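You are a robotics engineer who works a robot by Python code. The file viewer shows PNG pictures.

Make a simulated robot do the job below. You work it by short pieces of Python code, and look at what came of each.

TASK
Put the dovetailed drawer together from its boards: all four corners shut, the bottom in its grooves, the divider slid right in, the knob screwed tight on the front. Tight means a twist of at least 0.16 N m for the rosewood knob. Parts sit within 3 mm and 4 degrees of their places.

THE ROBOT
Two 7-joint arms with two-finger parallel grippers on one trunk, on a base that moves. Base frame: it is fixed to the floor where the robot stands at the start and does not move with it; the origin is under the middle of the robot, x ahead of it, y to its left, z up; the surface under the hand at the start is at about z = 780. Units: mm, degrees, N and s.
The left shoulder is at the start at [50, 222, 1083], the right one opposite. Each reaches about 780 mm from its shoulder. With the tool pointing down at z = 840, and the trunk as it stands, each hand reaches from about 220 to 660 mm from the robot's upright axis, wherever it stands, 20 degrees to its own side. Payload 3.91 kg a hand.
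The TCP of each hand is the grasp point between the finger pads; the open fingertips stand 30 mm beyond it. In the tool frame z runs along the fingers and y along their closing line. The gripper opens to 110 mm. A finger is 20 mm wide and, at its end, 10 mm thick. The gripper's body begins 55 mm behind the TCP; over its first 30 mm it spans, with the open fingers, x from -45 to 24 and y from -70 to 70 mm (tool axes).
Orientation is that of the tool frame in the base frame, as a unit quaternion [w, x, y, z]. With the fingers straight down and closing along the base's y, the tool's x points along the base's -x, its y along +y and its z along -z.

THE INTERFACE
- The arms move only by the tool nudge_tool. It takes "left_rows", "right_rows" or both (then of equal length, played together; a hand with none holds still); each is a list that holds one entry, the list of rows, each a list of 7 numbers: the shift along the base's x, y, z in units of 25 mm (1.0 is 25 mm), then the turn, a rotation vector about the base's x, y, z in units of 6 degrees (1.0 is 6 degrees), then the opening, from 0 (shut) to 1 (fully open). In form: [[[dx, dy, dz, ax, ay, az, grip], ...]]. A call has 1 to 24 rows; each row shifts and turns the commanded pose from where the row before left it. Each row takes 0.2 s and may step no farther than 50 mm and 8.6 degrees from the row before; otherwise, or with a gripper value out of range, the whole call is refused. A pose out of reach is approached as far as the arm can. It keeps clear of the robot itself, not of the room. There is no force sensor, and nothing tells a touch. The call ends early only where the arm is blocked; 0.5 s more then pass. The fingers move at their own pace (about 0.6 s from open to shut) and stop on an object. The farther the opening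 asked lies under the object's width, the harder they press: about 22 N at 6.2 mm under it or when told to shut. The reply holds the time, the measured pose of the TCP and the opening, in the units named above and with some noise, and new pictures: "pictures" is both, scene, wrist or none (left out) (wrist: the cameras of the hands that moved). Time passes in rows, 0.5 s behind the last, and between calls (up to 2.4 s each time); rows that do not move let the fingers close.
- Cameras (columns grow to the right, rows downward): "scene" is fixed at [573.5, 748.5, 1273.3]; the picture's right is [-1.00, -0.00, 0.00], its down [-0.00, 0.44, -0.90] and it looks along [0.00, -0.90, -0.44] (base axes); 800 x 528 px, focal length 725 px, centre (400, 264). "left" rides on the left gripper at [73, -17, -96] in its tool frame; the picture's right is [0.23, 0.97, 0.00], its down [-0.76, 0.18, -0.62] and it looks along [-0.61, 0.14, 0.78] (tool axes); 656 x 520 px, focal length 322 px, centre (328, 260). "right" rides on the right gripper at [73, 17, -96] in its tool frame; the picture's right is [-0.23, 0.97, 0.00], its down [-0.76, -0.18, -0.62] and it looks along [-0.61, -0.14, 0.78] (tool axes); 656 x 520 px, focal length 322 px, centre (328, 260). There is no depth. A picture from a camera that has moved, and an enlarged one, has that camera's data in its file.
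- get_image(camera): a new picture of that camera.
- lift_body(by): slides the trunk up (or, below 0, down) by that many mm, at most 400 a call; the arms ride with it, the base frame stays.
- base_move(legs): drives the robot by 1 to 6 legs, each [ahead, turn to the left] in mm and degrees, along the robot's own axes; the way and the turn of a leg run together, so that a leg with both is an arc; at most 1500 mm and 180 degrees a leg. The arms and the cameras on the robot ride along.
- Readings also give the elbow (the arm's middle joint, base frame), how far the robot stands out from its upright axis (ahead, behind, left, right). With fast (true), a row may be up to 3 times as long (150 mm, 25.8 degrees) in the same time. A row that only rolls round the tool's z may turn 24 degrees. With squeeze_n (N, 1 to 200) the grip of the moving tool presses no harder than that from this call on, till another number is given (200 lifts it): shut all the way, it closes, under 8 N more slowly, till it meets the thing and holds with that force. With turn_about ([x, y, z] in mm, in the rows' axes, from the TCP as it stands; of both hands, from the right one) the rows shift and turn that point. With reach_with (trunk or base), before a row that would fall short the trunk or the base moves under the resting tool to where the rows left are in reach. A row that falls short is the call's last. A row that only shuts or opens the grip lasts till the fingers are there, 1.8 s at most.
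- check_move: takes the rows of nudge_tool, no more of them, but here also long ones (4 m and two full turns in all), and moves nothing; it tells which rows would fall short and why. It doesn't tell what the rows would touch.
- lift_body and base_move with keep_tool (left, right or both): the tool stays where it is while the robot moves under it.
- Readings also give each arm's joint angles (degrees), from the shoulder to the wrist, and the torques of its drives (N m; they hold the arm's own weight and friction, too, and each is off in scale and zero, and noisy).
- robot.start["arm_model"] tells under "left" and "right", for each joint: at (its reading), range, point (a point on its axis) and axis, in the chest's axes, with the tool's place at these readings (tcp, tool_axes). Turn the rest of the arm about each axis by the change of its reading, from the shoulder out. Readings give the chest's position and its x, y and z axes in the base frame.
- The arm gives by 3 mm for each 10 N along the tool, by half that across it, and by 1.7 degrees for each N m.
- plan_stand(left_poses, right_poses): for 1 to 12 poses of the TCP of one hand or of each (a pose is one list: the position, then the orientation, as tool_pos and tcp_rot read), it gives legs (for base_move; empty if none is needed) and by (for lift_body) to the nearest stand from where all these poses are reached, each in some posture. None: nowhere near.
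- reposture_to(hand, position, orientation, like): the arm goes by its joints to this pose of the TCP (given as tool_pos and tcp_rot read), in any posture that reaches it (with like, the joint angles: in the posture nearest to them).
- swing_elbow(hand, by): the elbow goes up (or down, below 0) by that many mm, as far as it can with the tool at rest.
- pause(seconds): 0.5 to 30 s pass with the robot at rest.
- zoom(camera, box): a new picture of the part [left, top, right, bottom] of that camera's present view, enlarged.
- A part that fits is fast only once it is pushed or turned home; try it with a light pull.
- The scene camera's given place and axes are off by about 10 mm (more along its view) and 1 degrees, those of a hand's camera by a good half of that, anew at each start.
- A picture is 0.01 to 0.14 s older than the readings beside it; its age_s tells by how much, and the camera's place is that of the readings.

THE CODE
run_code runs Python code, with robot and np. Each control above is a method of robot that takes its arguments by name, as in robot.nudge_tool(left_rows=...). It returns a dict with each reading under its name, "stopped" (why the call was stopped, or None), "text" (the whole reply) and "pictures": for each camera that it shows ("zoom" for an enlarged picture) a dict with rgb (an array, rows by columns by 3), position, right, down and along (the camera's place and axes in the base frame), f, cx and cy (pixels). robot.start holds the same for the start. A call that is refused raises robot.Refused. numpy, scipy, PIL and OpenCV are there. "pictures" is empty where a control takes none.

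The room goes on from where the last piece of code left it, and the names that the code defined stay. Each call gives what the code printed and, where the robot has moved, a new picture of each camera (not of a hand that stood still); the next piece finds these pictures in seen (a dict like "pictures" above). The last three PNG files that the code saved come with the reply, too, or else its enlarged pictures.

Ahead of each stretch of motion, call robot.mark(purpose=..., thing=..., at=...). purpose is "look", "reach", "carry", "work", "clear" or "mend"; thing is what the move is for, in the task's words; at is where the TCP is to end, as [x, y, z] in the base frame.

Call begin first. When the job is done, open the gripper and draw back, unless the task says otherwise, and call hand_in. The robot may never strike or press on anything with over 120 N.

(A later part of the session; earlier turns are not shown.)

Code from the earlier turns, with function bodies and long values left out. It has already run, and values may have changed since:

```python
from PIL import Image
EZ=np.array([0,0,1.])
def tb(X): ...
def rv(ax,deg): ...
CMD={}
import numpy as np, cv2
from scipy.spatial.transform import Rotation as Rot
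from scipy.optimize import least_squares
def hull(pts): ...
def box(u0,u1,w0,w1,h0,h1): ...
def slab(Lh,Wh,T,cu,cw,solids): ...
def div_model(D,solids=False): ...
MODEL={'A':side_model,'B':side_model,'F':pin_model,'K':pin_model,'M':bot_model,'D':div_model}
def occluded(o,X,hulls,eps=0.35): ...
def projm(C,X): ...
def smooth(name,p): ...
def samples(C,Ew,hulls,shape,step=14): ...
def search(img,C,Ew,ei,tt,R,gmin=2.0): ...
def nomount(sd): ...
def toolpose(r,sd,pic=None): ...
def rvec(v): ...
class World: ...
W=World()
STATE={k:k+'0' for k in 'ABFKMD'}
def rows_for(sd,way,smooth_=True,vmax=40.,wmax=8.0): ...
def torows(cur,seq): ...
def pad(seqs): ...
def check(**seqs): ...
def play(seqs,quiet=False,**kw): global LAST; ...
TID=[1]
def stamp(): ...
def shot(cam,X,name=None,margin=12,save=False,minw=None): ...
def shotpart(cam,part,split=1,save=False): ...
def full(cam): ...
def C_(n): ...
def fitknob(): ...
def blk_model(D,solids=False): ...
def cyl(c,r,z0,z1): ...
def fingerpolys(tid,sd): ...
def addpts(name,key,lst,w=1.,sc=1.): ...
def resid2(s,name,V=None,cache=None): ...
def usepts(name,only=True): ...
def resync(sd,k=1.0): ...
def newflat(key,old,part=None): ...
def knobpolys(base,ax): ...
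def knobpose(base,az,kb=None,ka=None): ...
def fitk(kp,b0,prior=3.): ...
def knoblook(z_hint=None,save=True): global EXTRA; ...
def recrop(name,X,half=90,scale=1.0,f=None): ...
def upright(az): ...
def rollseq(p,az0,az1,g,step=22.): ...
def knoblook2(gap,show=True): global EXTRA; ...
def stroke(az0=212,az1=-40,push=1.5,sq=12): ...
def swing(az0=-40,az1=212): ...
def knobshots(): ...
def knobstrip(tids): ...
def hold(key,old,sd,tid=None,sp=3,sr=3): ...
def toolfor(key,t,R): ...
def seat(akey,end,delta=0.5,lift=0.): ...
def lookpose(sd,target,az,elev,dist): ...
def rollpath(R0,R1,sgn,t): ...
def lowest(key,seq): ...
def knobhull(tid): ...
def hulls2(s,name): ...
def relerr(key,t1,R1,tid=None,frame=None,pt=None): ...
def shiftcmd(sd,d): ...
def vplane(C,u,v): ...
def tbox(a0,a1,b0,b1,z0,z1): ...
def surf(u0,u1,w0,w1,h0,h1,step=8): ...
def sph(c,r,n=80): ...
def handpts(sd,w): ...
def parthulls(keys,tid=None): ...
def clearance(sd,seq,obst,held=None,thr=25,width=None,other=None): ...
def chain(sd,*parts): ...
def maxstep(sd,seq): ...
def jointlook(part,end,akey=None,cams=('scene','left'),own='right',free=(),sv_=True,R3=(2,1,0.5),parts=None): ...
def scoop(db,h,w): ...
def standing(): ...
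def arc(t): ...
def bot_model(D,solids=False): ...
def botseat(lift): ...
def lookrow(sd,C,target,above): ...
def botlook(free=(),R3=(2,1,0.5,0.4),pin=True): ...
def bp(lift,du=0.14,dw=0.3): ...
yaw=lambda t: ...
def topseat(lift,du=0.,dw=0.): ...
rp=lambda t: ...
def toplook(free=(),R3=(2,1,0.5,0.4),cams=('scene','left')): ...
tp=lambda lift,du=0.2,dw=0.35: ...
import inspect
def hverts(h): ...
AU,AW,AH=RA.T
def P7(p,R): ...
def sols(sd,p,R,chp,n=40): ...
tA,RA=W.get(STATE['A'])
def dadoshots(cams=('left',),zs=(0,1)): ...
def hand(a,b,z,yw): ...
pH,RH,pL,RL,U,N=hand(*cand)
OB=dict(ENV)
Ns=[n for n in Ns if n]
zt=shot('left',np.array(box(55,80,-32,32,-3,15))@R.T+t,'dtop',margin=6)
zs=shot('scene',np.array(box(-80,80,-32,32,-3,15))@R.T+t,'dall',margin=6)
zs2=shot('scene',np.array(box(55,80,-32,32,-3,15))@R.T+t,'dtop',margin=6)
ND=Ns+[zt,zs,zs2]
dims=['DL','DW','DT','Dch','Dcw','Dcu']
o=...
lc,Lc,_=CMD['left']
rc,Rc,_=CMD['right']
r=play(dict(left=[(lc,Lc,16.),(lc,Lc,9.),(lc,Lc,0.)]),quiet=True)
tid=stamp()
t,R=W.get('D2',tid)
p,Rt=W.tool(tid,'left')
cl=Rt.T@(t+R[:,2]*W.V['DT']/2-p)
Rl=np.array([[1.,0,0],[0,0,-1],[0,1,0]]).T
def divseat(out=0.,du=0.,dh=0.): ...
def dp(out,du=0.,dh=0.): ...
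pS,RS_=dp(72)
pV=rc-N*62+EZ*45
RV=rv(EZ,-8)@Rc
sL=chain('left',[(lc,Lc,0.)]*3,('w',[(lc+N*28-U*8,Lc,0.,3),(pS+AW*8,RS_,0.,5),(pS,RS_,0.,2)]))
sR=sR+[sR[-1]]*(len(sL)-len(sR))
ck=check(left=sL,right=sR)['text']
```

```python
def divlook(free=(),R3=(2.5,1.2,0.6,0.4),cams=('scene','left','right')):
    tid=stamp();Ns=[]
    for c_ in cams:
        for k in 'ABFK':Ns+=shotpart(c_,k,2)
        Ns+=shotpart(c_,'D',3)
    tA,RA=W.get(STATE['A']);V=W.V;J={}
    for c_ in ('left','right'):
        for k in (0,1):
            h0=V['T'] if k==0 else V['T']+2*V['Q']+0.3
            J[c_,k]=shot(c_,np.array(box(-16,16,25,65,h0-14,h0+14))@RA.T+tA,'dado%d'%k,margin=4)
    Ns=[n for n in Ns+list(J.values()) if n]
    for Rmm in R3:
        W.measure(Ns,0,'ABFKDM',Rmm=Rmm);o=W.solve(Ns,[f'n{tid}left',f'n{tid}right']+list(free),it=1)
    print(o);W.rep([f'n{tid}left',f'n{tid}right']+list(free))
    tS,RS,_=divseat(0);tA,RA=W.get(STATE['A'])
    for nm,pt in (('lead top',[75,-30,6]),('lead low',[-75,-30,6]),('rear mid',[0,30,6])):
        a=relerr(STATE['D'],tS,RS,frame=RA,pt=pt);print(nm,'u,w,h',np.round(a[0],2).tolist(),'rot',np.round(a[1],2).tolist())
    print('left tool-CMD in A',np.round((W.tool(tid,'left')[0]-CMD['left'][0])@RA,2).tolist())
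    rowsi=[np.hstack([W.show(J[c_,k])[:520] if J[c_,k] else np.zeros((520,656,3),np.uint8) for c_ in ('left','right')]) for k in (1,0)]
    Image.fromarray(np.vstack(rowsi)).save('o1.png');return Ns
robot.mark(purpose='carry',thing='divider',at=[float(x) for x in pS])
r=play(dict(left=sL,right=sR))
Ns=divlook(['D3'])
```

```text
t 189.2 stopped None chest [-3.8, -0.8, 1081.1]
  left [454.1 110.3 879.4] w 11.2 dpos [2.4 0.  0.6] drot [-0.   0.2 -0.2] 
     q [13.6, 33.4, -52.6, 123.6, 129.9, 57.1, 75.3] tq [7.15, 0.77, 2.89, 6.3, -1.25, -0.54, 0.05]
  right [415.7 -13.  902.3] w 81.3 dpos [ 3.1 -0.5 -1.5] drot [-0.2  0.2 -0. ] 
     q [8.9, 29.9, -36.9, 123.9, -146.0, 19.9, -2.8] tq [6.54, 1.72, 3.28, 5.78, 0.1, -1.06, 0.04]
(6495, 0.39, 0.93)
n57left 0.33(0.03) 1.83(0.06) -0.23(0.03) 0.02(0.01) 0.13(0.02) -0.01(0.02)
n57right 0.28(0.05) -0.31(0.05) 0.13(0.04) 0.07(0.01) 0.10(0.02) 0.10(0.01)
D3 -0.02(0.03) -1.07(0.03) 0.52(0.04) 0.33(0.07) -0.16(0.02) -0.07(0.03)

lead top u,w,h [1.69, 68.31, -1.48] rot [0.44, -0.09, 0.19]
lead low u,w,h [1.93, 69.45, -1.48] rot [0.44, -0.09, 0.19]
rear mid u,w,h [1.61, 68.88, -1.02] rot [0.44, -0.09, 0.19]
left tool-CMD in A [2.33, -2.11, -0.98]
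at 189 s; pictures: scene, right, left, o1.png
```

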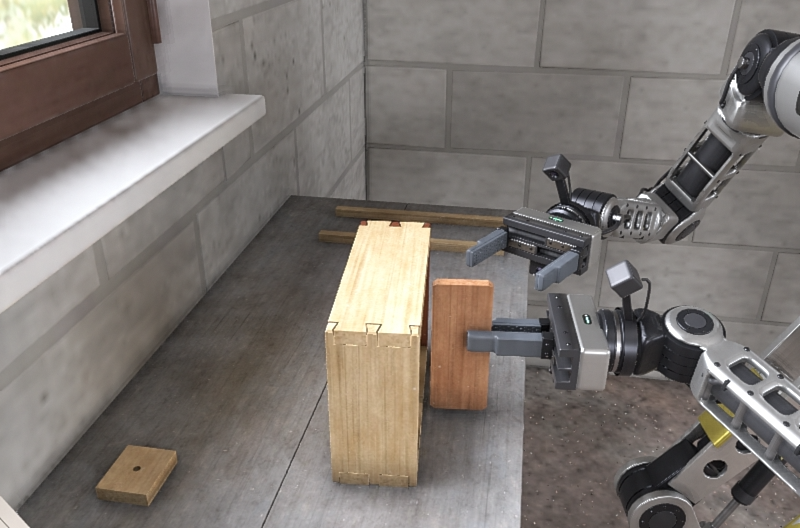

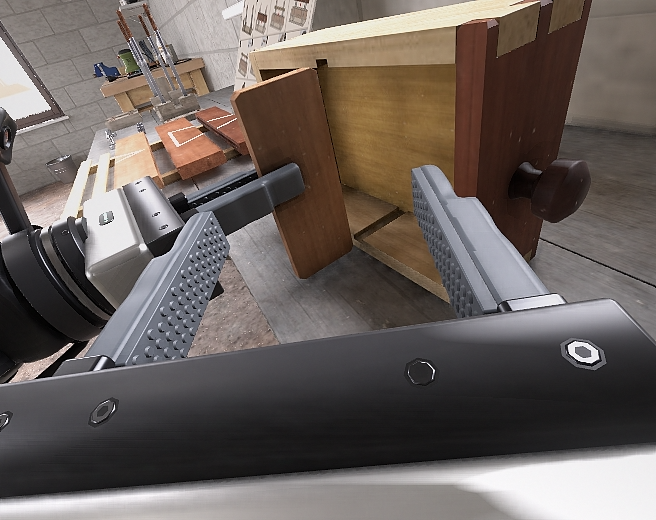

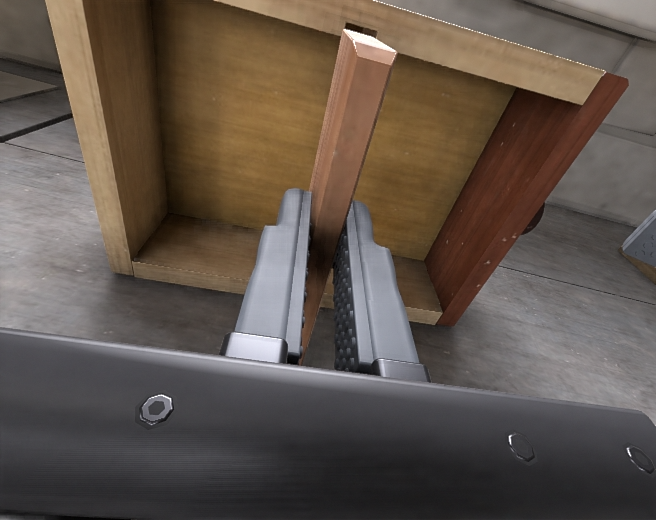

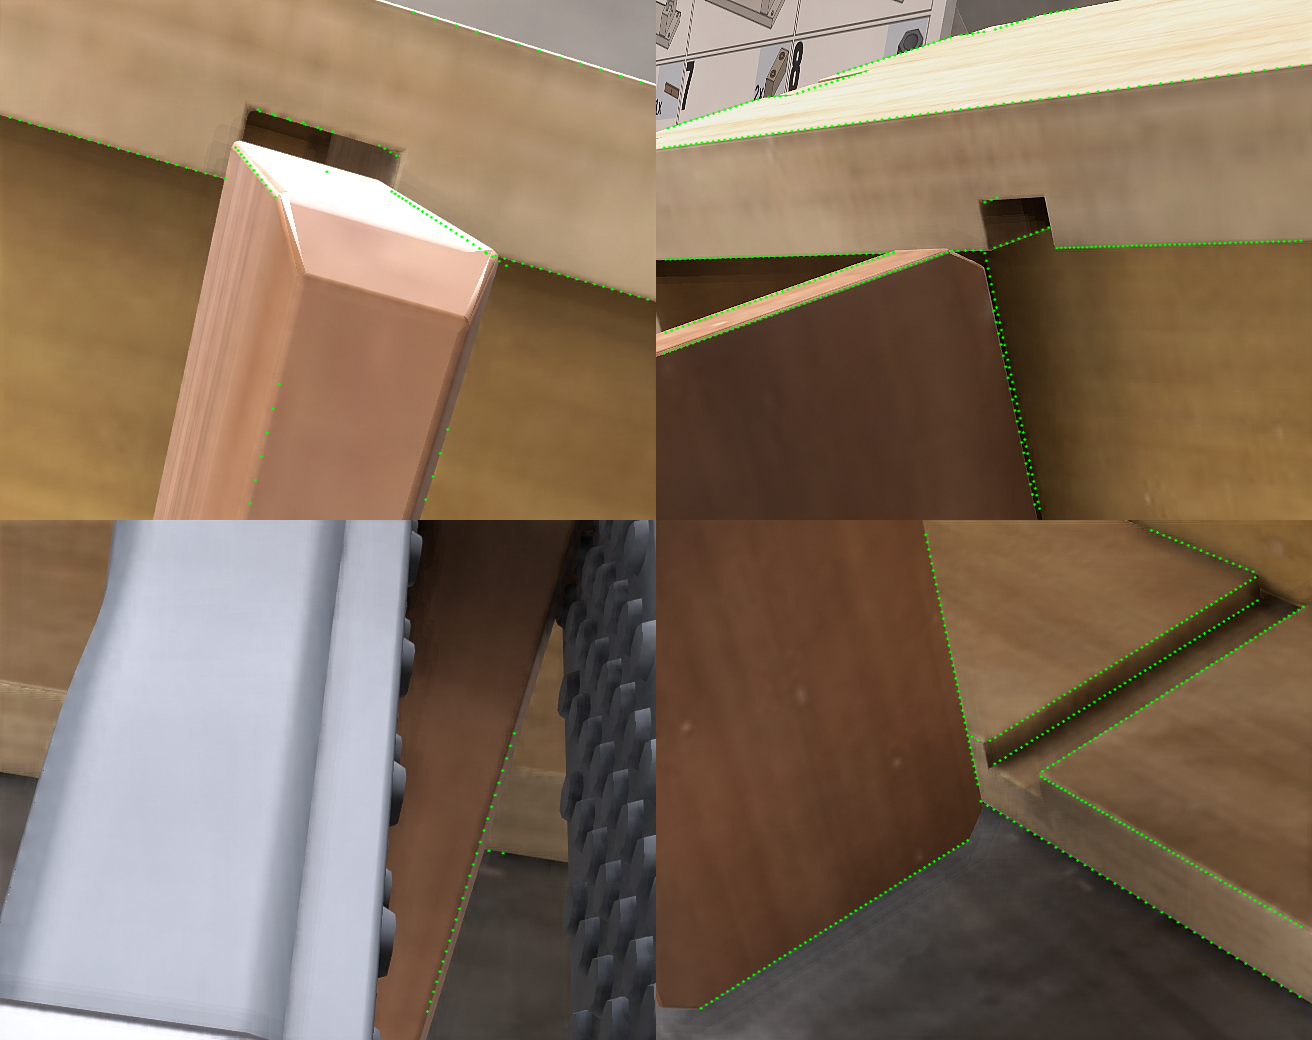

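```python
tid=TID[0]
fr=[f'n{tid}left',f'n{tid}right','D3','DL','DW','DT','Dch']
for Rmm in (0.8,0.5,0.4,0.4):
    W.measure(Ns,0,'ABFKDM',Rmm=Rmm);o=W.solve(Ns,fr,it=1)
print(o);W.rep(fr)
def divrep():
    tid=TID[0];tS,RS,_=divseat(0);tA,RA=W.get(STATE['A'])
    for nm,pt in (('lead top',[75,-30,6]),('lead low',[-75,-30,6]),('rear mid',[0,30,6])):
        a=relerr(STATE['D'],tS,RS,frame=RA,pt=pt);print(nm,'u,w,h',np.round(a[0],2).tolist(),'rot',np.round(a[1],2).tolist())
divrep()
tl,Rl=W.get('D3',local=True);print(tl+Rl[:,2]*W.V['DT']/2)
Dn=[n for n in Ns if '_D' in n];print(Dn)
Image.fromarray(np.vstack([np.hstack([np.pad(W.show(n),((0,8),(0,0),(0,0)))[:520,:656] for n in Dn if n[0]==c]) for c in 'sr'])).save('o1.png')
```

```text
(6431, 0.33, 0.95)
n57left 0.28(0.03) 1.62(0.07) -0.23(0.03) 0.03(0.01) 0.12(0.02) 0.07(0.03)
n57right 0.21(0.06) -0.31(0.05) 0.12(0.04) 0.07(0.01) 0.09(0.02) 0.09(0.01)
D3 0.45(0.04) -0.95(0.04) 0.13(0.08) 0.68(0.08) -0.15(0.02) -0.07(0.03)
DL 74.98(0.04); DW 30.26(0.03); DT 13.60(0.13); Dch 2.70(0.09); 
lead top u,w,h [1.54, 68.17, -1.0] rot [0.44, -0.1, 0.61]
lead low u,w,h [1.79, 69.31, -0.99] rot [0.44, -0.1, 0.61]
rear mid u,w,h [1.03, 68.73, -0.54] rot [0.44, -0.1, 0.61]
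[-14.3   0.7  36.9]
['s57_D0', 's57_D1', 's57_D2', 'l57_D0', 'l57_D1', 'l57_D2', 'r57_D0', 'r57_D1', 'r57_D2']
at 189 s; pictures: o1.png
```

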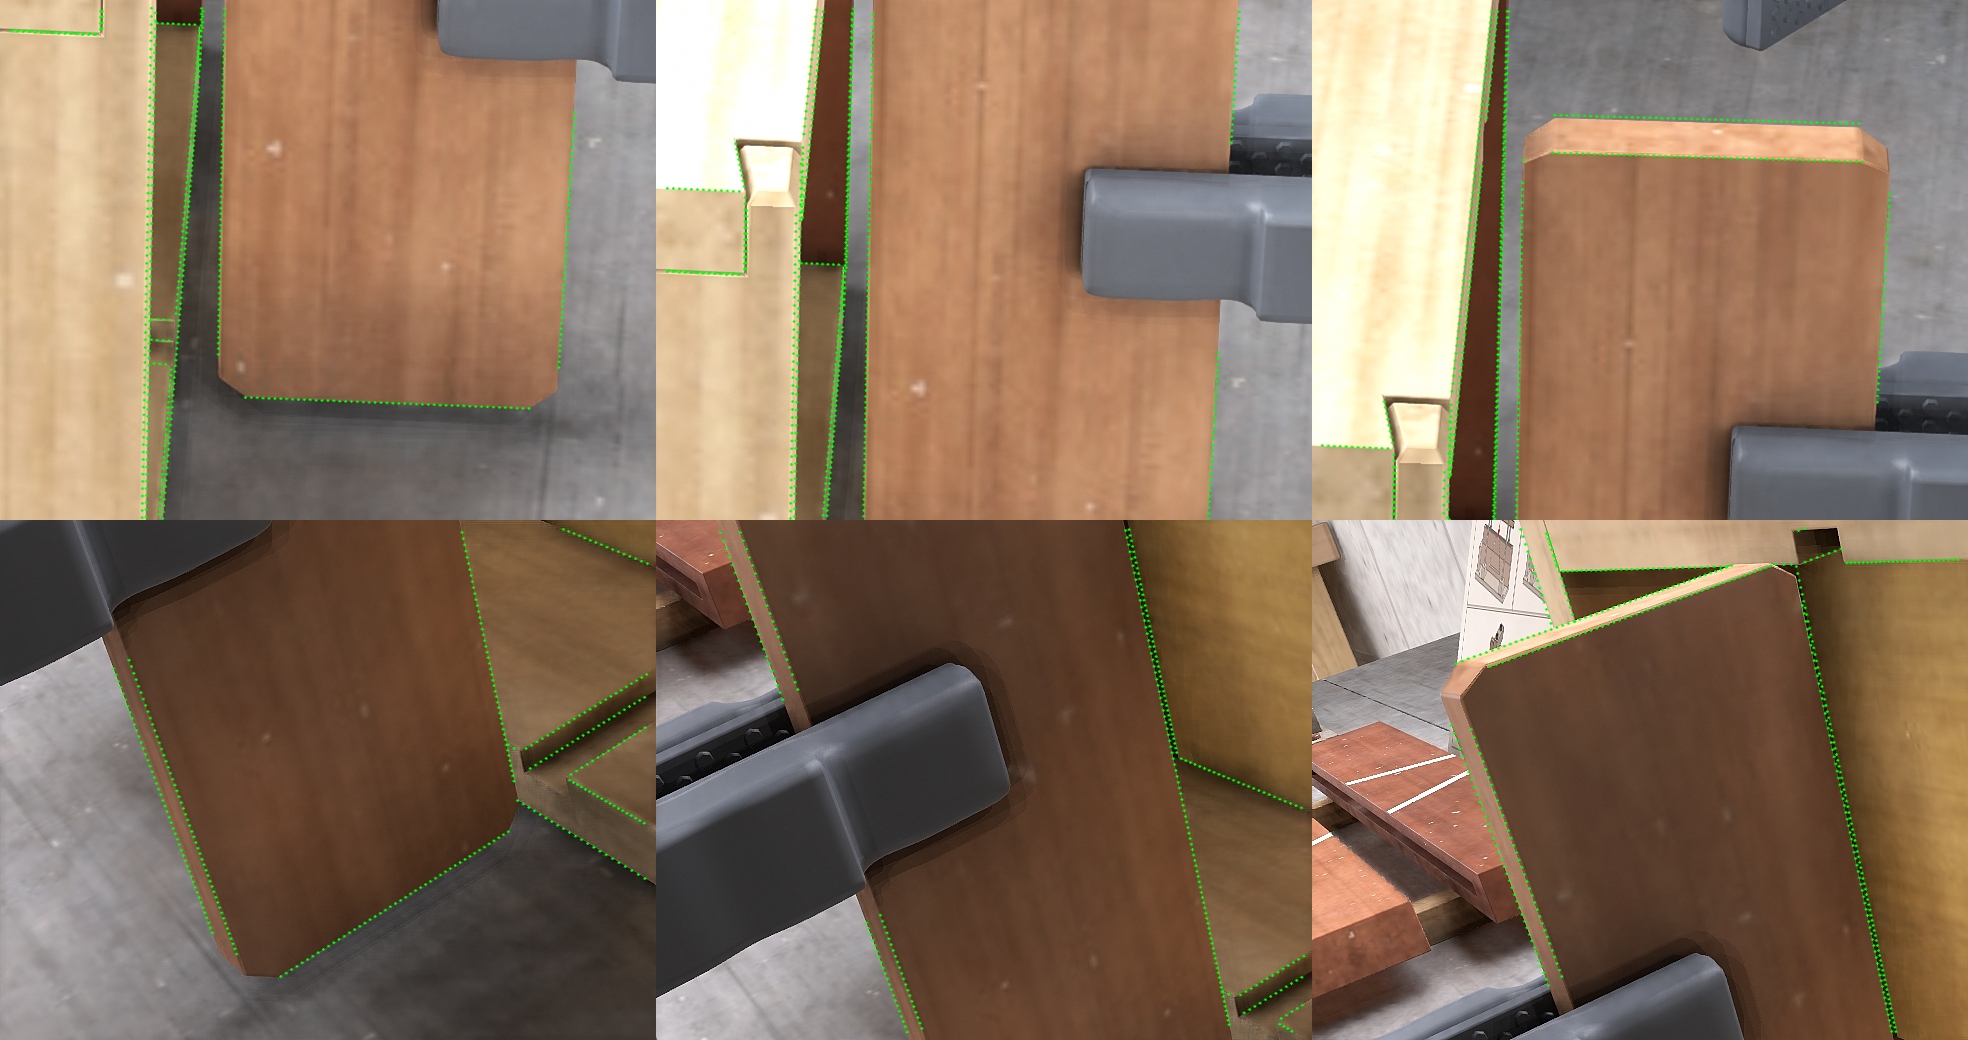

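```python
V=W.V;V['DT']=11.7;V['Dch']=1.5;V['DW']=30.1;V['DL']=75.3
W.free('D4',np.array([-14.5,0,36.9])-np.array([0,1.,0])*V['DT']/2,np.array([[1.,0,0],[0,0,-1],[0,1,0]]).T,'left',2,2);STATE['D']='D4'
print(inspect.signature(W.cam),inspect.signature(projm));
t,R=W.get('D4',tid)
Z={}
Z['lt']=shot('left',np.array(box(68,77,-31,31,-1,13))@R.T+t,'zlt',margin=3)
Z['st']=shot('scene',np.array(box(66,77,-31,31,-1,13))@R.T+t,'zst',margin=3)
Z['sb']=shot('scene',np.array(box(-77,-66,-31,31,-1,13))@R.T+t,'zsb',margin=3)
Z['rt']=shot('right',np.array(box(66,77,-31,31,-1,13))@R.T+t,'zrt',margin=3)
Z['rb']=shot('right',np.array(box(-77,-66,-31,31,-1,13))@R.T+t,'zrb',margin=3)
print(type(W.pics[Z['lt']]),W.pics[Z['lt']].keys() if isinstance(W.pics[Z['lt']],dict) else len(W.pics[Z['lt']]))
print(W.cam(Z['lt']))
```

```text
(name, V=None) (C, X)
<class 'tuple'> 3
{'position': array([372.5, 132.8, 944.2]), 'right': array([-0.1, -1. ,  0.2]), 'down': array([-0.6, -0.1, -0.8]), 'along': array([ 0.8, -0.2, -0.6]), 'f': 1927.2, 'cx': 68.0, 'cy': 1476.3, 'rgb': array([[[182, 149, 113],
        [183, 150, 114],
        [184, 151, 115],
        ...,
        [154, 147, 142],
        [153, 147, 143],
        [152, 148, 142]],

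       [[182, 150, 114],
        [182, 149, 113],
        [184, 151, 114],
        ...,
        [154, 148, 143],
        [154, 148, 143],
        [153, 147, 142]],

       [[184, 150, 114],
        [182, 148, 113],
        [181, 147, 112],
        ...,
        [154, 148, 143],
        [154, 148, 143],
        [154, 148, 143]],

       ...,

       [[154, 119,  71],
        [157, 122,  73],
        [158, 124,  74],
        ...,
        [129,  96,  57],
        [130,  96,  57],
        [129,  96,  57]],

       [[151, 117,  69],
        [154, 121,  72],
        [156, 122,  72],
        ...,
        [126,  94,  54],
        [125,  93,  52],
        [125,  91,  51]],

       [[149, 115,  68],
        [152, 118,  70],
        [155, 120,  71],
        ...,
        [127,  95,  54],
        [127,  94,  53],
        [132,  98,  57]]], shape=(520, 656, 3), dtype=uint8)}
at 189 s; pictures: 1070_zoom.png, 1071_zoom.png, 1072_zoom.png
```

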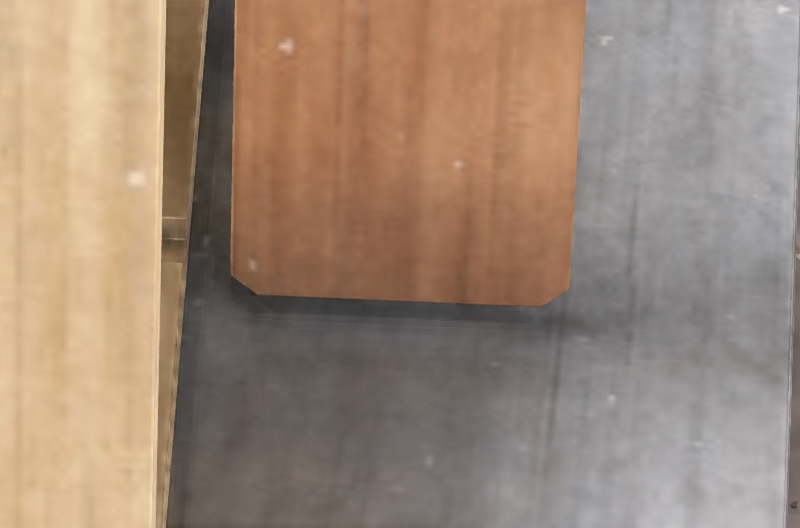

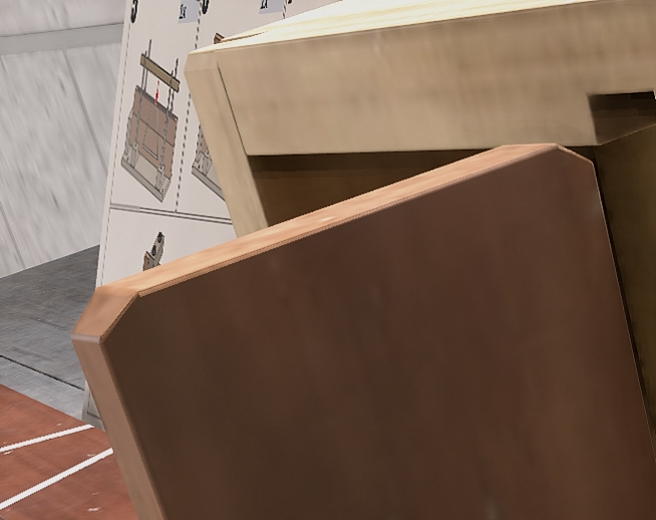

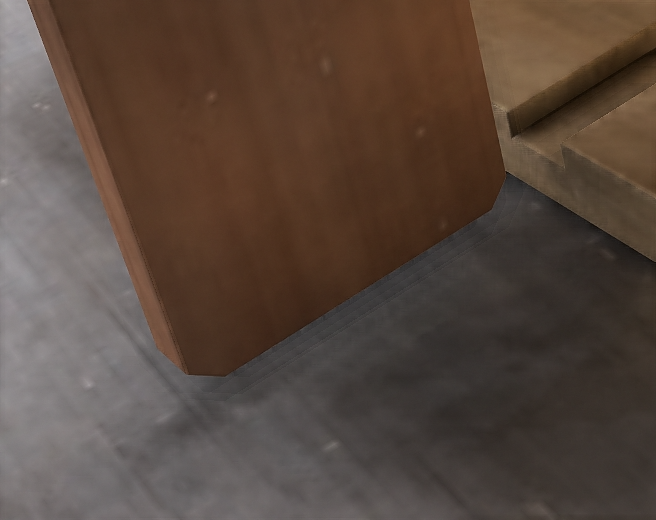

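```python
print(type(div_model(W.V)),type(MODEL['D'](W.V)), len(div_model(W.V)))
e0=div_model(W.V);print([np.shape(x) for x in e0][:3]);print(e0[0] if len(e0)>3 else [np.array(x)[:2] for x in e0])
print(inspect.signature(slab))
import dis
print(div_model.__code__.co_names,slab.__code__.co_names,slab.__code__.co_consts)
```

```text
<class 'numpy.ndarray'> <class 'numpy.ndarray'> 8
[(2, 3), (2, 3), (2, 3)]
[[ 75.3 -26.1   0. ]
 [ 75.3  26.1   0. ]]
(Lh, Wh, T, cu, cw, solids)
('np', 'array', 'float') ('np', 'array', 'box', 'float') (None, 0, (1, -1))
at 189 s; pictures: none, as the robot has not moved
```

```python
def div_model2(D,solids=False):
    L,Wd,T,c,cw,cu=[D[k] for k in ('DL','DW','DT','Dch','Dcw','Dcu')]
    k=cu*(cw-c)/cw
    if solids:
        return [np.array([[su*x,sw*y,z] for su in (1,-1) for sw in (1,-1) for x,y,z in ((L,Wd-cw,0),(L,Wd-cw,T),(L-k,Wd-c,0),(L-k,Wd-c,T),(L-cu,Wd,c),(L-cu,Wd,T-c))],float)]
    E=[]
    for s in (1,-1):
        for z in (0,T):E.append([[s*L,-(Wd-cw),z],[s*L,Wd-cw,z]])
        for z in (c,T-c):E.append([[-(L-cu),s*Wd,z],[L-cu,s*Wd,z]])
        for sw in (1,-1):
            E.append([[s*L,sw*(Wd-cw),0],[s*L,sw*(Wd-cw),T]])
            E.append([[s*(L-cu),sw*Wd,c],[s*(L-cu),sw*Wd,T-c]])
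            for z in (0,T):E.append([[s*L,sw*(Wd-cw),z],[s*(L-k),sw*(Wd-c),z]])
    return np.array(E,float)
MODEL['D']=div_model2
V['Dcw']=4.5;V['Dcu']=4.5;V['Dch']=1.5
def overlay(name,key):
    C=W.cam(name);im=C['rgb'].copy();t,R=W.get(key,TID[0]);X=MODEL[key[0]](W.V,True)[0]@R.T+t
    uv=projm(C,X);uv=uv[0] if isinstance(uv,tuple) else uv
    for q in uv:cv2.circle(im,(int(round(q[0]*8)),int(round(q[1]*8))),16,(0,255,0),-1,cv2.LINE_AA,3)
    return im[:520]
Image.fromarray(np.vstack([np.hstack([overlay(Z[k],'D4') for k in ks]) for ks in (('lt','st'),('rt','sb'))])).save('o1.png')
Image.fromarray(overlay(Z['rb'],'D4')).save('o2.png')
```

```text
at 189 s; pictures: o1.png, o2.png
```

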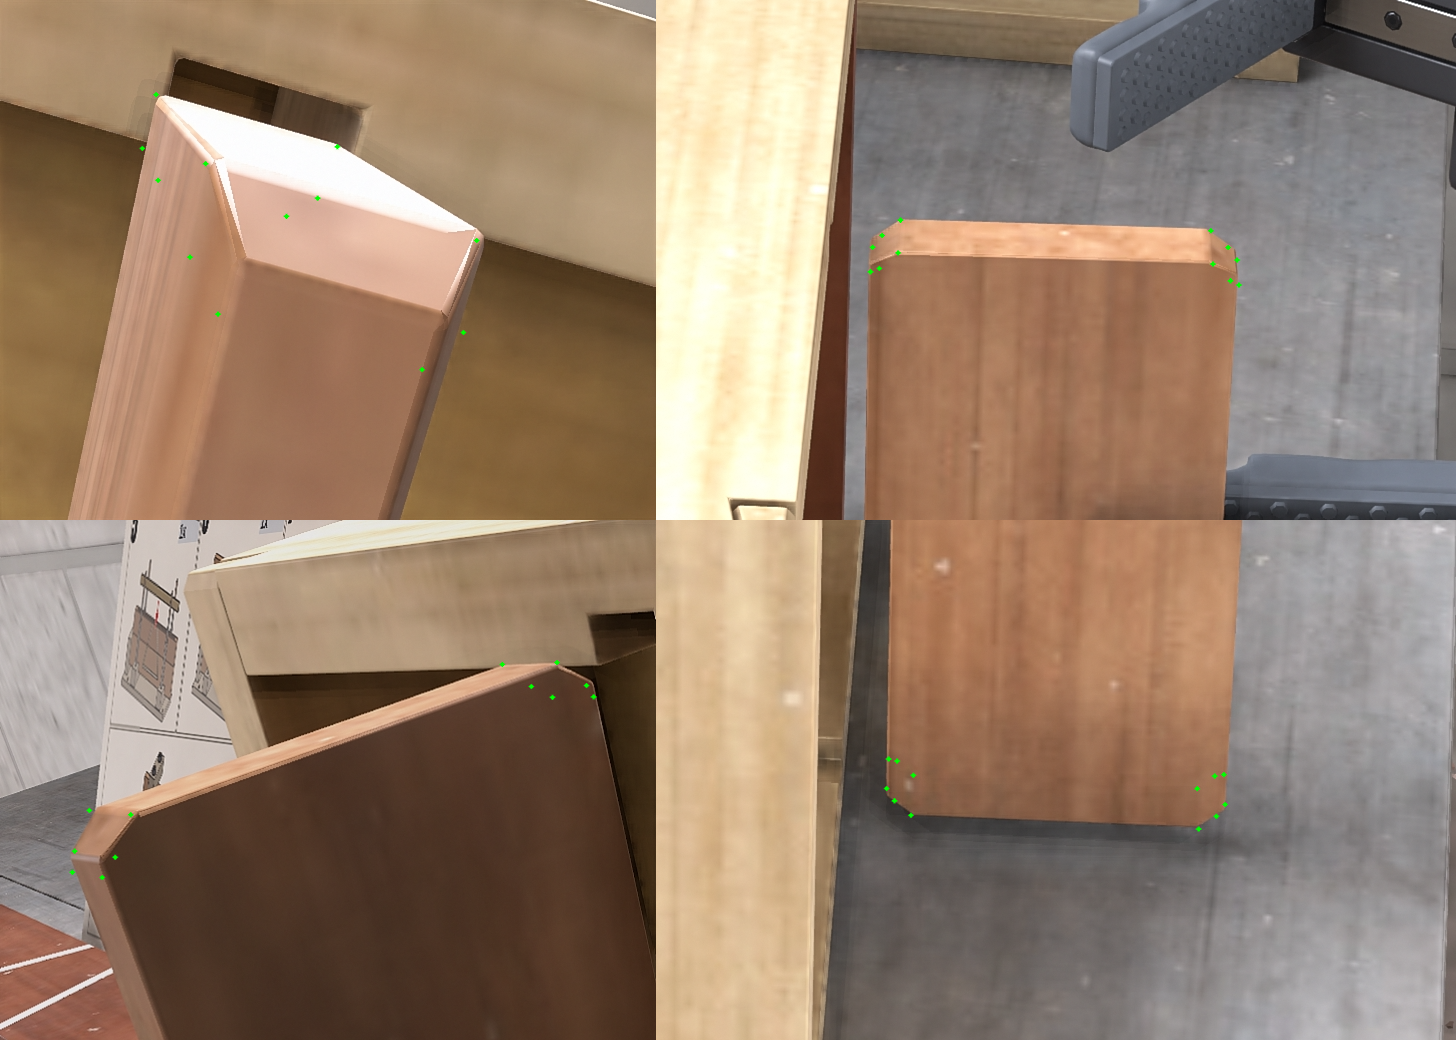

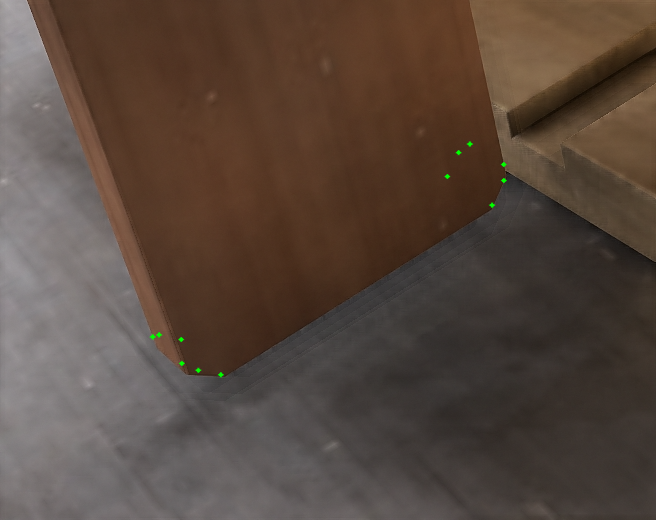

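```python
MODEL['D']=div_model
pts=[('lt',0,1,-1,0,160,95),('lt',0,1,-1,1,338,146),('lt',0,1,1,0,213,161),('lt',0,1,1,1,484,232),('lt',1,1,1,0,244,259),('lt',1,1,1,1,447,314),
('st',0,1,-1,0,241,255),('st',0,1,1,0,555,264),('st',0,1,-1,1,245,220),('st',0,1,1,1,554,229),('st',1,1,-1,0,213,263),('st',1,1,1,0,582,274),
('sb',0,-1,-1,0,258,295),('sb',0,-1,1,0,543,306),('sb',1,-1,-1,0,231,275),('sb',1,-1,1,0,570,287),
('rt',0,1,1,1,137,294),('rt',0,1,1,0,96,288),('rt',0,1,-1,1,557,144),('rt',0,1,-1,0,503,145),('rt',1,1,1,1,102,342),('rt',1,1,1,0,72,337),('rt',1,1,-1,1,594,163),
('rb',0,-1,1,1,225,377),('rb',0,-1,-1,1,492,210),('rb',1,-1,1,1,187,375),('rb',1,-1,1,0,157,349),('rb',1,-1,-1,1,506,175)]
t0,R0=W.get('D4',tid);c0_=t0+R0[:,2]*V['DT']/2;CC={k:W.cam(Z[k]) for k in Z}
def resD(x):
    L,Wd,T,c,cw,cu=x[6:];R=R0@Rot.from_rotvec(np.radians(x[3:6])).as_matrix();cc=c0_+R0@x[:3];o=[]
    for k,ty,su,sw,sh,px,py in pts:
        X=np.array([su*(L-cu*ty),sw*(Wd-cw*(1-ty)),(2*sh-1)*(T/2-c*ty)])@R.T+cc
        C=CC[k];d=X-C['position'];z=d@C['along']
        o+=[(d@C['right']/z*C['f']+C['cx']-px)*z/C['f'],(d@C['down']/z*C['f']+C['cy']-py)*z/C['f']]
    return np.array(o)
s=least_squares(resD,[0,0,0,0,0,0,75.3,30.1,11.7,1.5,4.5,2.5]);print(np.round(s.x,2).tolist(),np.sqrt(np.mean(s.fun**2)));print(np.round(s.fun.reshape(-1,2),2).tolist())
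x=s.x
for k,v in zip(['DL','DW','DT','Dch','Dcw','Dcu'],x[6:]):V[k]=float(v)
Rn=R0@Rot.from_rotvec(np.radians(x[3:6])).as_matrix();cn=c0_+R0@x[:3];p,Rt=W.tool(tid,'left')
W.free('D5',Rt.T@(cn-Rn[:,2]*V['DT']/2-p),Rt.T@Rn,'left',1,1);STATE['D']='D5'
print('centre in tool',Rt.T@(cn-p));divrep()
```

```text
[-0.13, 0.02, 0.54, 0.4, 0.21, -0.2, 75.39, 30.09, 11.74, 1.57, 4.71, 2.95] 0.18888266753030847
[[-0.25, 0.14], [-0.01, 0.16], [0.06, 0.13], [0.05, 0.31], [-0.13, 0.47], [-0.11, 0.48], [0.11, -0.33], [-0.2, -0.33], [-0.23, -0.05], [-0.47, -0.09], [-0.01, 0.08], [-0.08, 0.04], [-0.06, -0.13], [-0.07, -0.03], [0.15, -0.09], [-0.06, 0.2], [-0.07, -0.21], [-0.21, 0.03], [0.08, -0.12], [-0.07, 0.04], [-0.27, -0.33], [-0.28, -0.25], [-0.22, -0.2], [-0.16, 0.14], [0.03, -0.13], [-0.09, -0.0], [0.03, -0.0], [0.02, 0.11]]
centre in tool [-14.6   0.5  36.9]
lead top u,w,h [2.04, 68.19, -1.35] rot [0.57, 0.26, 0.33]
lead low u,w,h [1.36, 69.67, -1.34] rot [0.57, 0.26, 0.33]
rear mid u,w,h [1.36, 68.93, -0.75] rot [0.57, 0.26, 0.33]
at 189 s; pictures: none, as the robot has not moved
```

```python
W.V['D5.4']=0.;
resync('left')
pa,Ra=dp(65);pb,Rb=dp(59.5)
Rb=Rot.from_rotvec(Rot.from_matrix(Rb@CMD['left'][1].T).as_rotvec()*[0.5,1,0.8]).as_matrix()@CMD['left'][1]
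print((pb-CMD['left'][0])@RA,np.degrees(Rot.from_matrix(Rb@CMD['left'][1].T).as_rotvec()))
seq=rows_for('left',[(pa,Rb,0.,2),(pb,Rb,0.,2)])
robot.mark(purpose='carry',thing='divider',at=[float(x) for x in pb])
r=play(dict(left=seq))
Ns=divlook(['D5'],R3=(1.5,0.8,0.5,0.4))
```

```text
[-1.4 -9.3  0.7] [ 0.1 -0.6 -0.3]
t 190.7 stopped None chest [-3.8, -0.8, 1081.2]
  left [463.4 110.1 877.8] w 11.2 dpos [ 0.3  0.1 -0.8] drot [-0.1 -0.5 -0.4] 
     q [14.6, 32.7, -52.3, 121.5, 129.5, 55.4, 76.2] tq [7.42, 0.18, 3.1, 6.15, -1.14, -0.43, -0.05]
  right [415.7 -13.  902.3] w 81.3 dpos [ 3.1 -0.5 -1.5] drot [-0.3  0.1  0.1] 
     q [8.9, 29.9, -36.9, 123.9, -146.0, 19.9, -2.8] tq [6.02, 1.07, 3.15, 5.95, 0.07, -1.08, 0.06]
(5964, 0.37, 0.94)
n58left 0.22(0.03) 0.29(0.06) -0.04(0.03) 0.01(0.01) 0.14(0.02) -0.08(0.02)
n58right 0.11(0.06) -0.29(0.05) 0.15(0.04) 0.07(0.01) 0.08(0.02) 0.02(0.02)
D5 -0.03(0.03) -0.03(0.03) 0.10(0.03) -0.22(0.06) -0.00(0.02) 0.05(0.03)

lead top u,w,h [-0.2, 59.48, 0.02] rot [-0.38, 0.16, -0.46]
lead low u,w,h [-0.62, 58.48, 0.02] rot [-0.38, 0.16, -0.46]
rear mid u,w,h [0.07, 58.98, -0.38] rot [-0.38, 0.16, -0.46]
left tool-CMD in A [0.13, -0.44, -0.37]
at 191 s; pictures: scene, left, o1.png
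```

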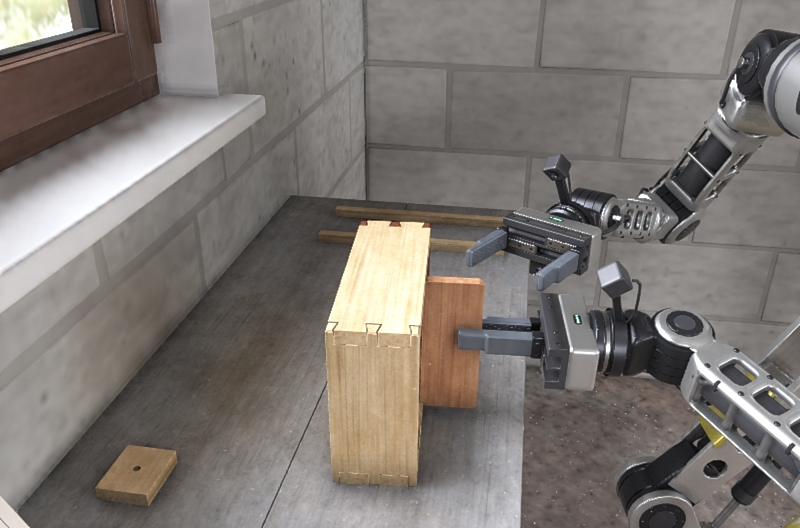

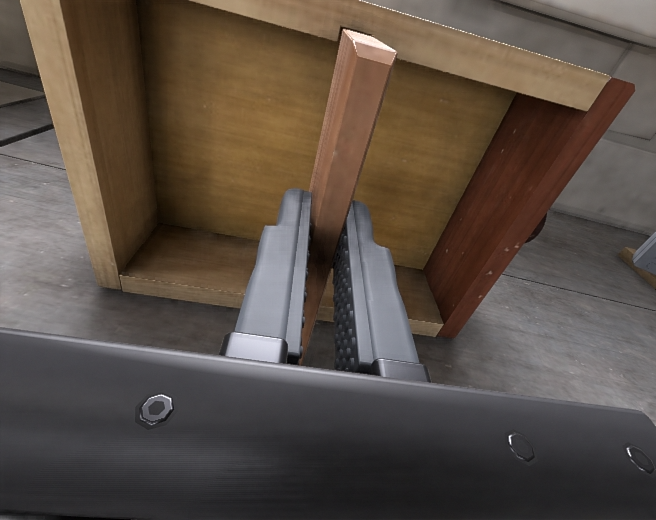

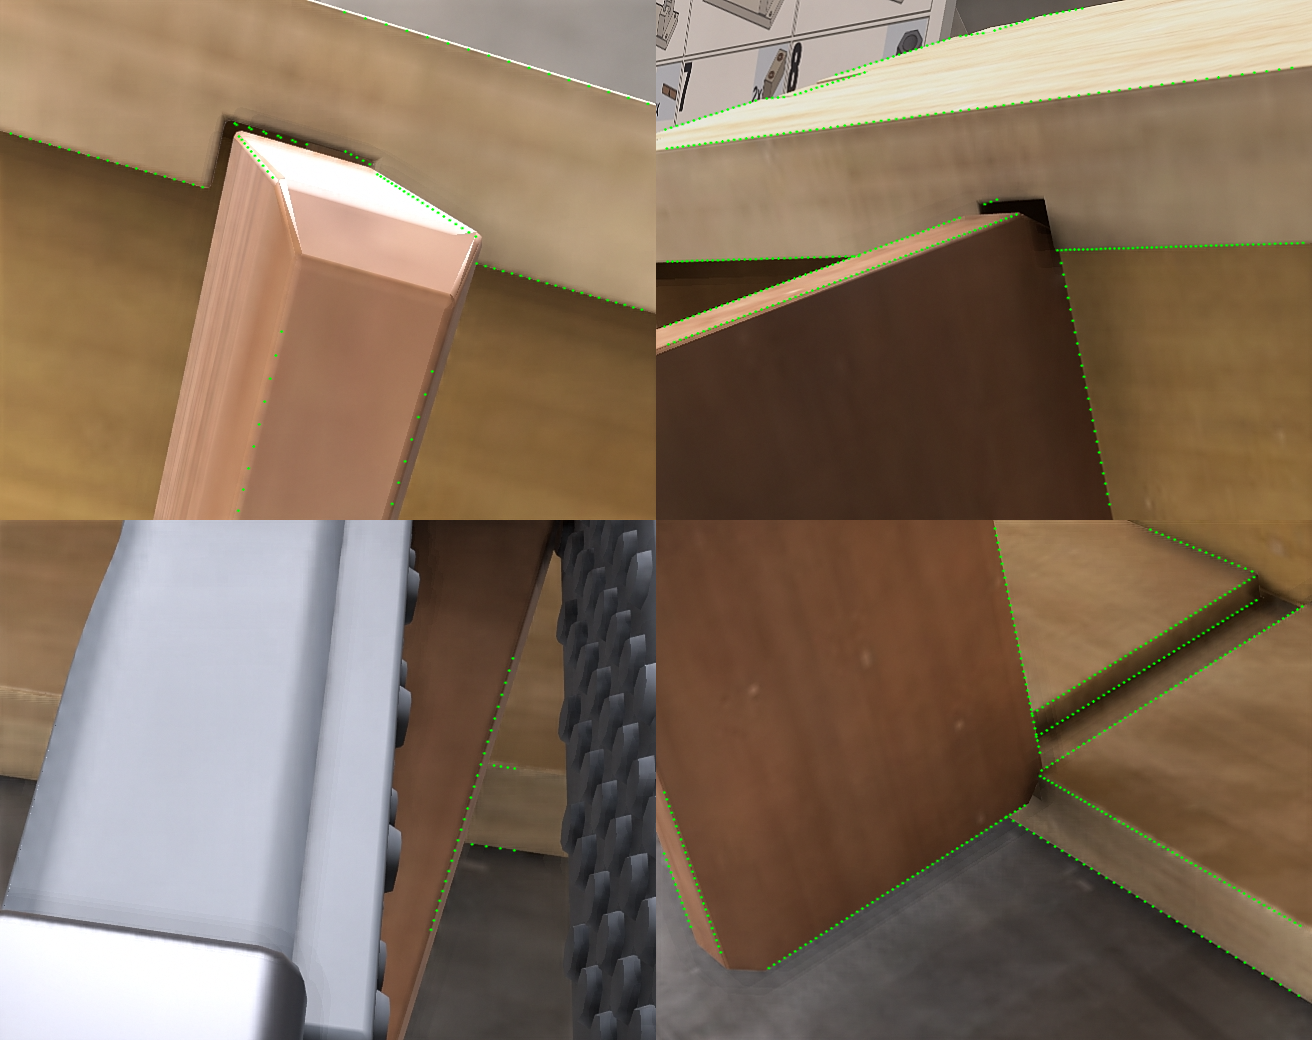

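```python
resync('left',0.5)
pb,Rb=dp(39,-0.05,-0.1)
Rb=Rot.from_rotvec(Rot.from_matrix(Rb@CMD['left'][1].T).as_rotvec()*[0.6,0.7,0.7]).as_matrix()@CMD['left'][1]
print((pb-CMD['left'][0])@RA,np.degrees(Rot.from_matrix(Rb@CMD['left'][1].T).as_rotvec()))
pa=pb+AW*15
seq=rows_for('left',[(pa,Rb,0.,2),(pb,Rb,0.,3)])
robot.mark(purpose='work',thing='divider',at=[float(x) for x in pb])
r=play(dict(left=seq))
def drawermove():
    """one rigid shift of the whole drawer, judged from the scene camera and the resting right camera"""
    out={}
    for k in 'ABFK':
        key=k+'t%d'%TID[0];W.free(key,*W.get(STATE[k],TID[0]),None,3,3);out[k]=key
    return out
Ns=divlook(['D5'],R3=(1.5,0.8,0.5,0.4))
X=np.array(box(-122,122,-42,42,0,172))@RA.T+tA
Image.fromarray(W.show(shot('scene',X,'all',margin=10))).save('o2.png')
```

```text
[ -0.2 -20.3   0.1] [0.1 0.1 0.2]
t 192.4 stopped None chest [-3.9, -0.9, 1081.2]
  left [484.6 107.6 878.9] w 11.1 dpos [ 1.1 -0.5  0.4] drot [-0.2 -0.3  0.2] 
     q [17.2, 30.9, -51.5, 117.8, 131.3, 54.0, 75.7] tq [7.96, 0.46, 3.35, 5.86, -1.2, -0.31, -0.01]
  right [415.6 -13.1 902.4] w 81.3 dpos [ 3.  -0.6 -1.4] drot [-0.3  0.1  0.1] 
     q [8.9, 29.9, -36.9, 123.9, -146.0, 19.9, -2.8] tq [6.15, 1.15, 3.24, 5.73, 0.06, -1.12, 0.06]
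(5987, 0.39, 0.93)
n59left -0.43(0.03) 1.59(0.05) -0.97(0.02) 0.01(0.01) 0.11(0.02) -0.10(0.02)
n59right 0.28(0.06) -0.51(0.05) 0.11(0.04) 0.09(0.01) 0.11(0.02) 0.11(0.02)
D5 -0.01(0.03) 0.06(0.04) 0.03(0.03) -0.32(0.05) 0.12(0.03) -0.05(0.04)

lead top u,w,h [0.88, 38.46, -0.11] rot [-0.22, 0.24, -0.06]
lead low u,w,h [0.26, 37.87, -0.11] rot [-0.22, 0.24, -0.06]
rear mid u,w,h [0.63, 38.16, -0.34] rot [-0.22, 0.24, -0.06]
left tool-CMD in A [0.58, -0.86, -0.37]
at 192 s; pictures: scene, left, o1.png, o2.png
```

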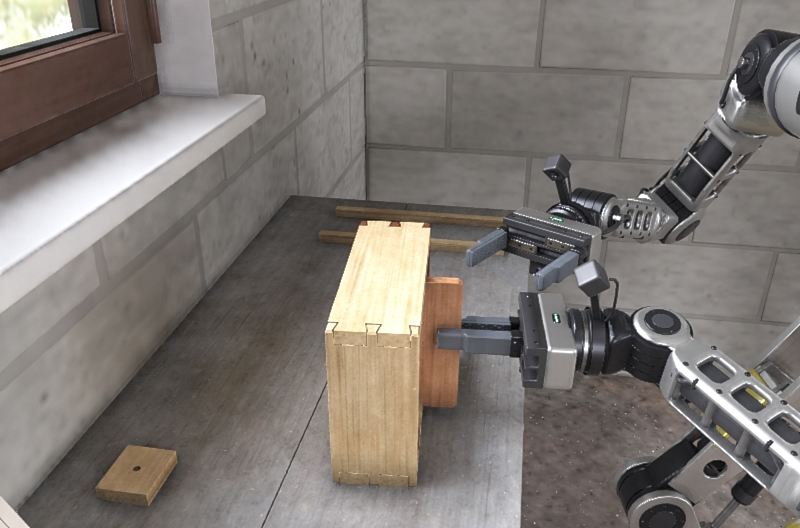

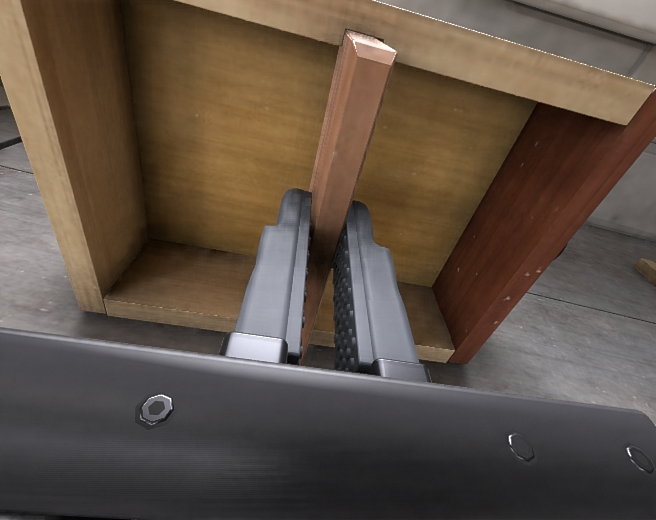

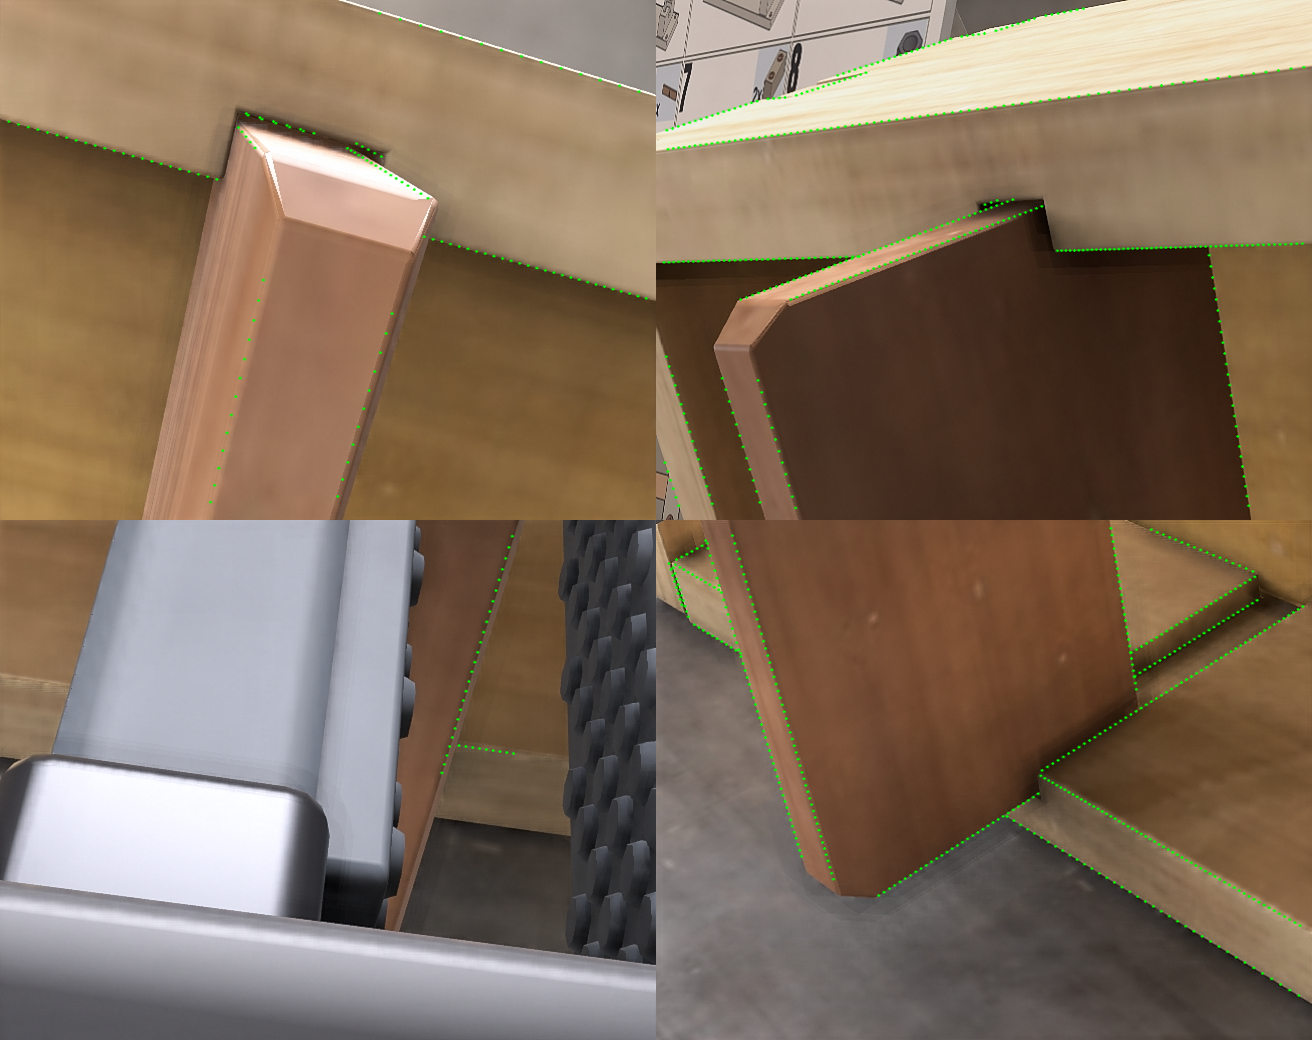

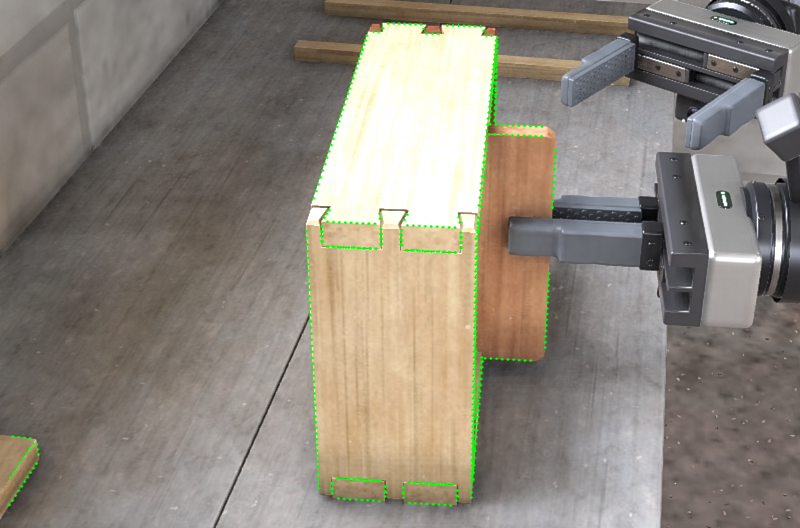

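```python
pc,Rc,_=CMD['left']
pb=pc-AW*(38.16+2.0)-AU*0.5+EZ*0.1
seq=rows_for('left',[(pb+AW*8,Rc,0.,5),(pb,Rc,0.,3)])
robot.mark(purpose='work',thing='divider',at=[float(x) for x in pb])
r=play(dict(left=seq))
Ns=divlook([],R3=(2,1,0.5))
Image.fromarray(W.show(shot('scene',X,'all',margin=10))).save('o2.png')
```

```text
t 194.5 stopped None chest [-4.2, -0.6, 1082.0]
  left [522.3 103.7 878. ] w 11.1 dpos [-1.2 -0.4 -0.6] drot [-0.2 -0.2  0.2] 
     q [22.8, 28.3, -51.4, 110.5, 134.4, 51.3, 76.2] tq [8.75, 0.04, 3.4, 5.09, -1.0, -0.43, 0.04]
  right [415.4 -13.  902.5] w 81.3 dpos [ 2.8 -0.5 -1.3] drot [-0.4  0.2  0.2] 
     q [8.9, 29.9, -36.9, 123.8, -146.0, 19.8, -2.8] tq [5.95, 1.41, 3.18, 5.57, 0.05, -1.07, 0.06]
(5681, 0.52, 0.8)
n60left -0.06(0.03) 0.90(0.06) -0.52(0.01) 0.05(0.02) 0.04(0.02) -0.03(0.03)
n60right 0.18(0.06) -0.42(0.05) 0.14(0.03) 0.08(0.01) 0.04(0.02) 0.06(0.02)

lead top u,w,h [0.62, 0.21, -0.2] rot [-0.06, 0.28, 0.02]
lead low u,w,h [-0.13, 0.06, -0.2] rot [-0.06, 0.28, 0.02]
rear mid u,w,h [0.22, 0.13, -0.26] rot [-0.06, 0.28, 0.02]
left tool-CMD in A [0.68, 1.23, -0.37]
at 195 s; pictures: scene, right, left, o1.png, o2.png
```

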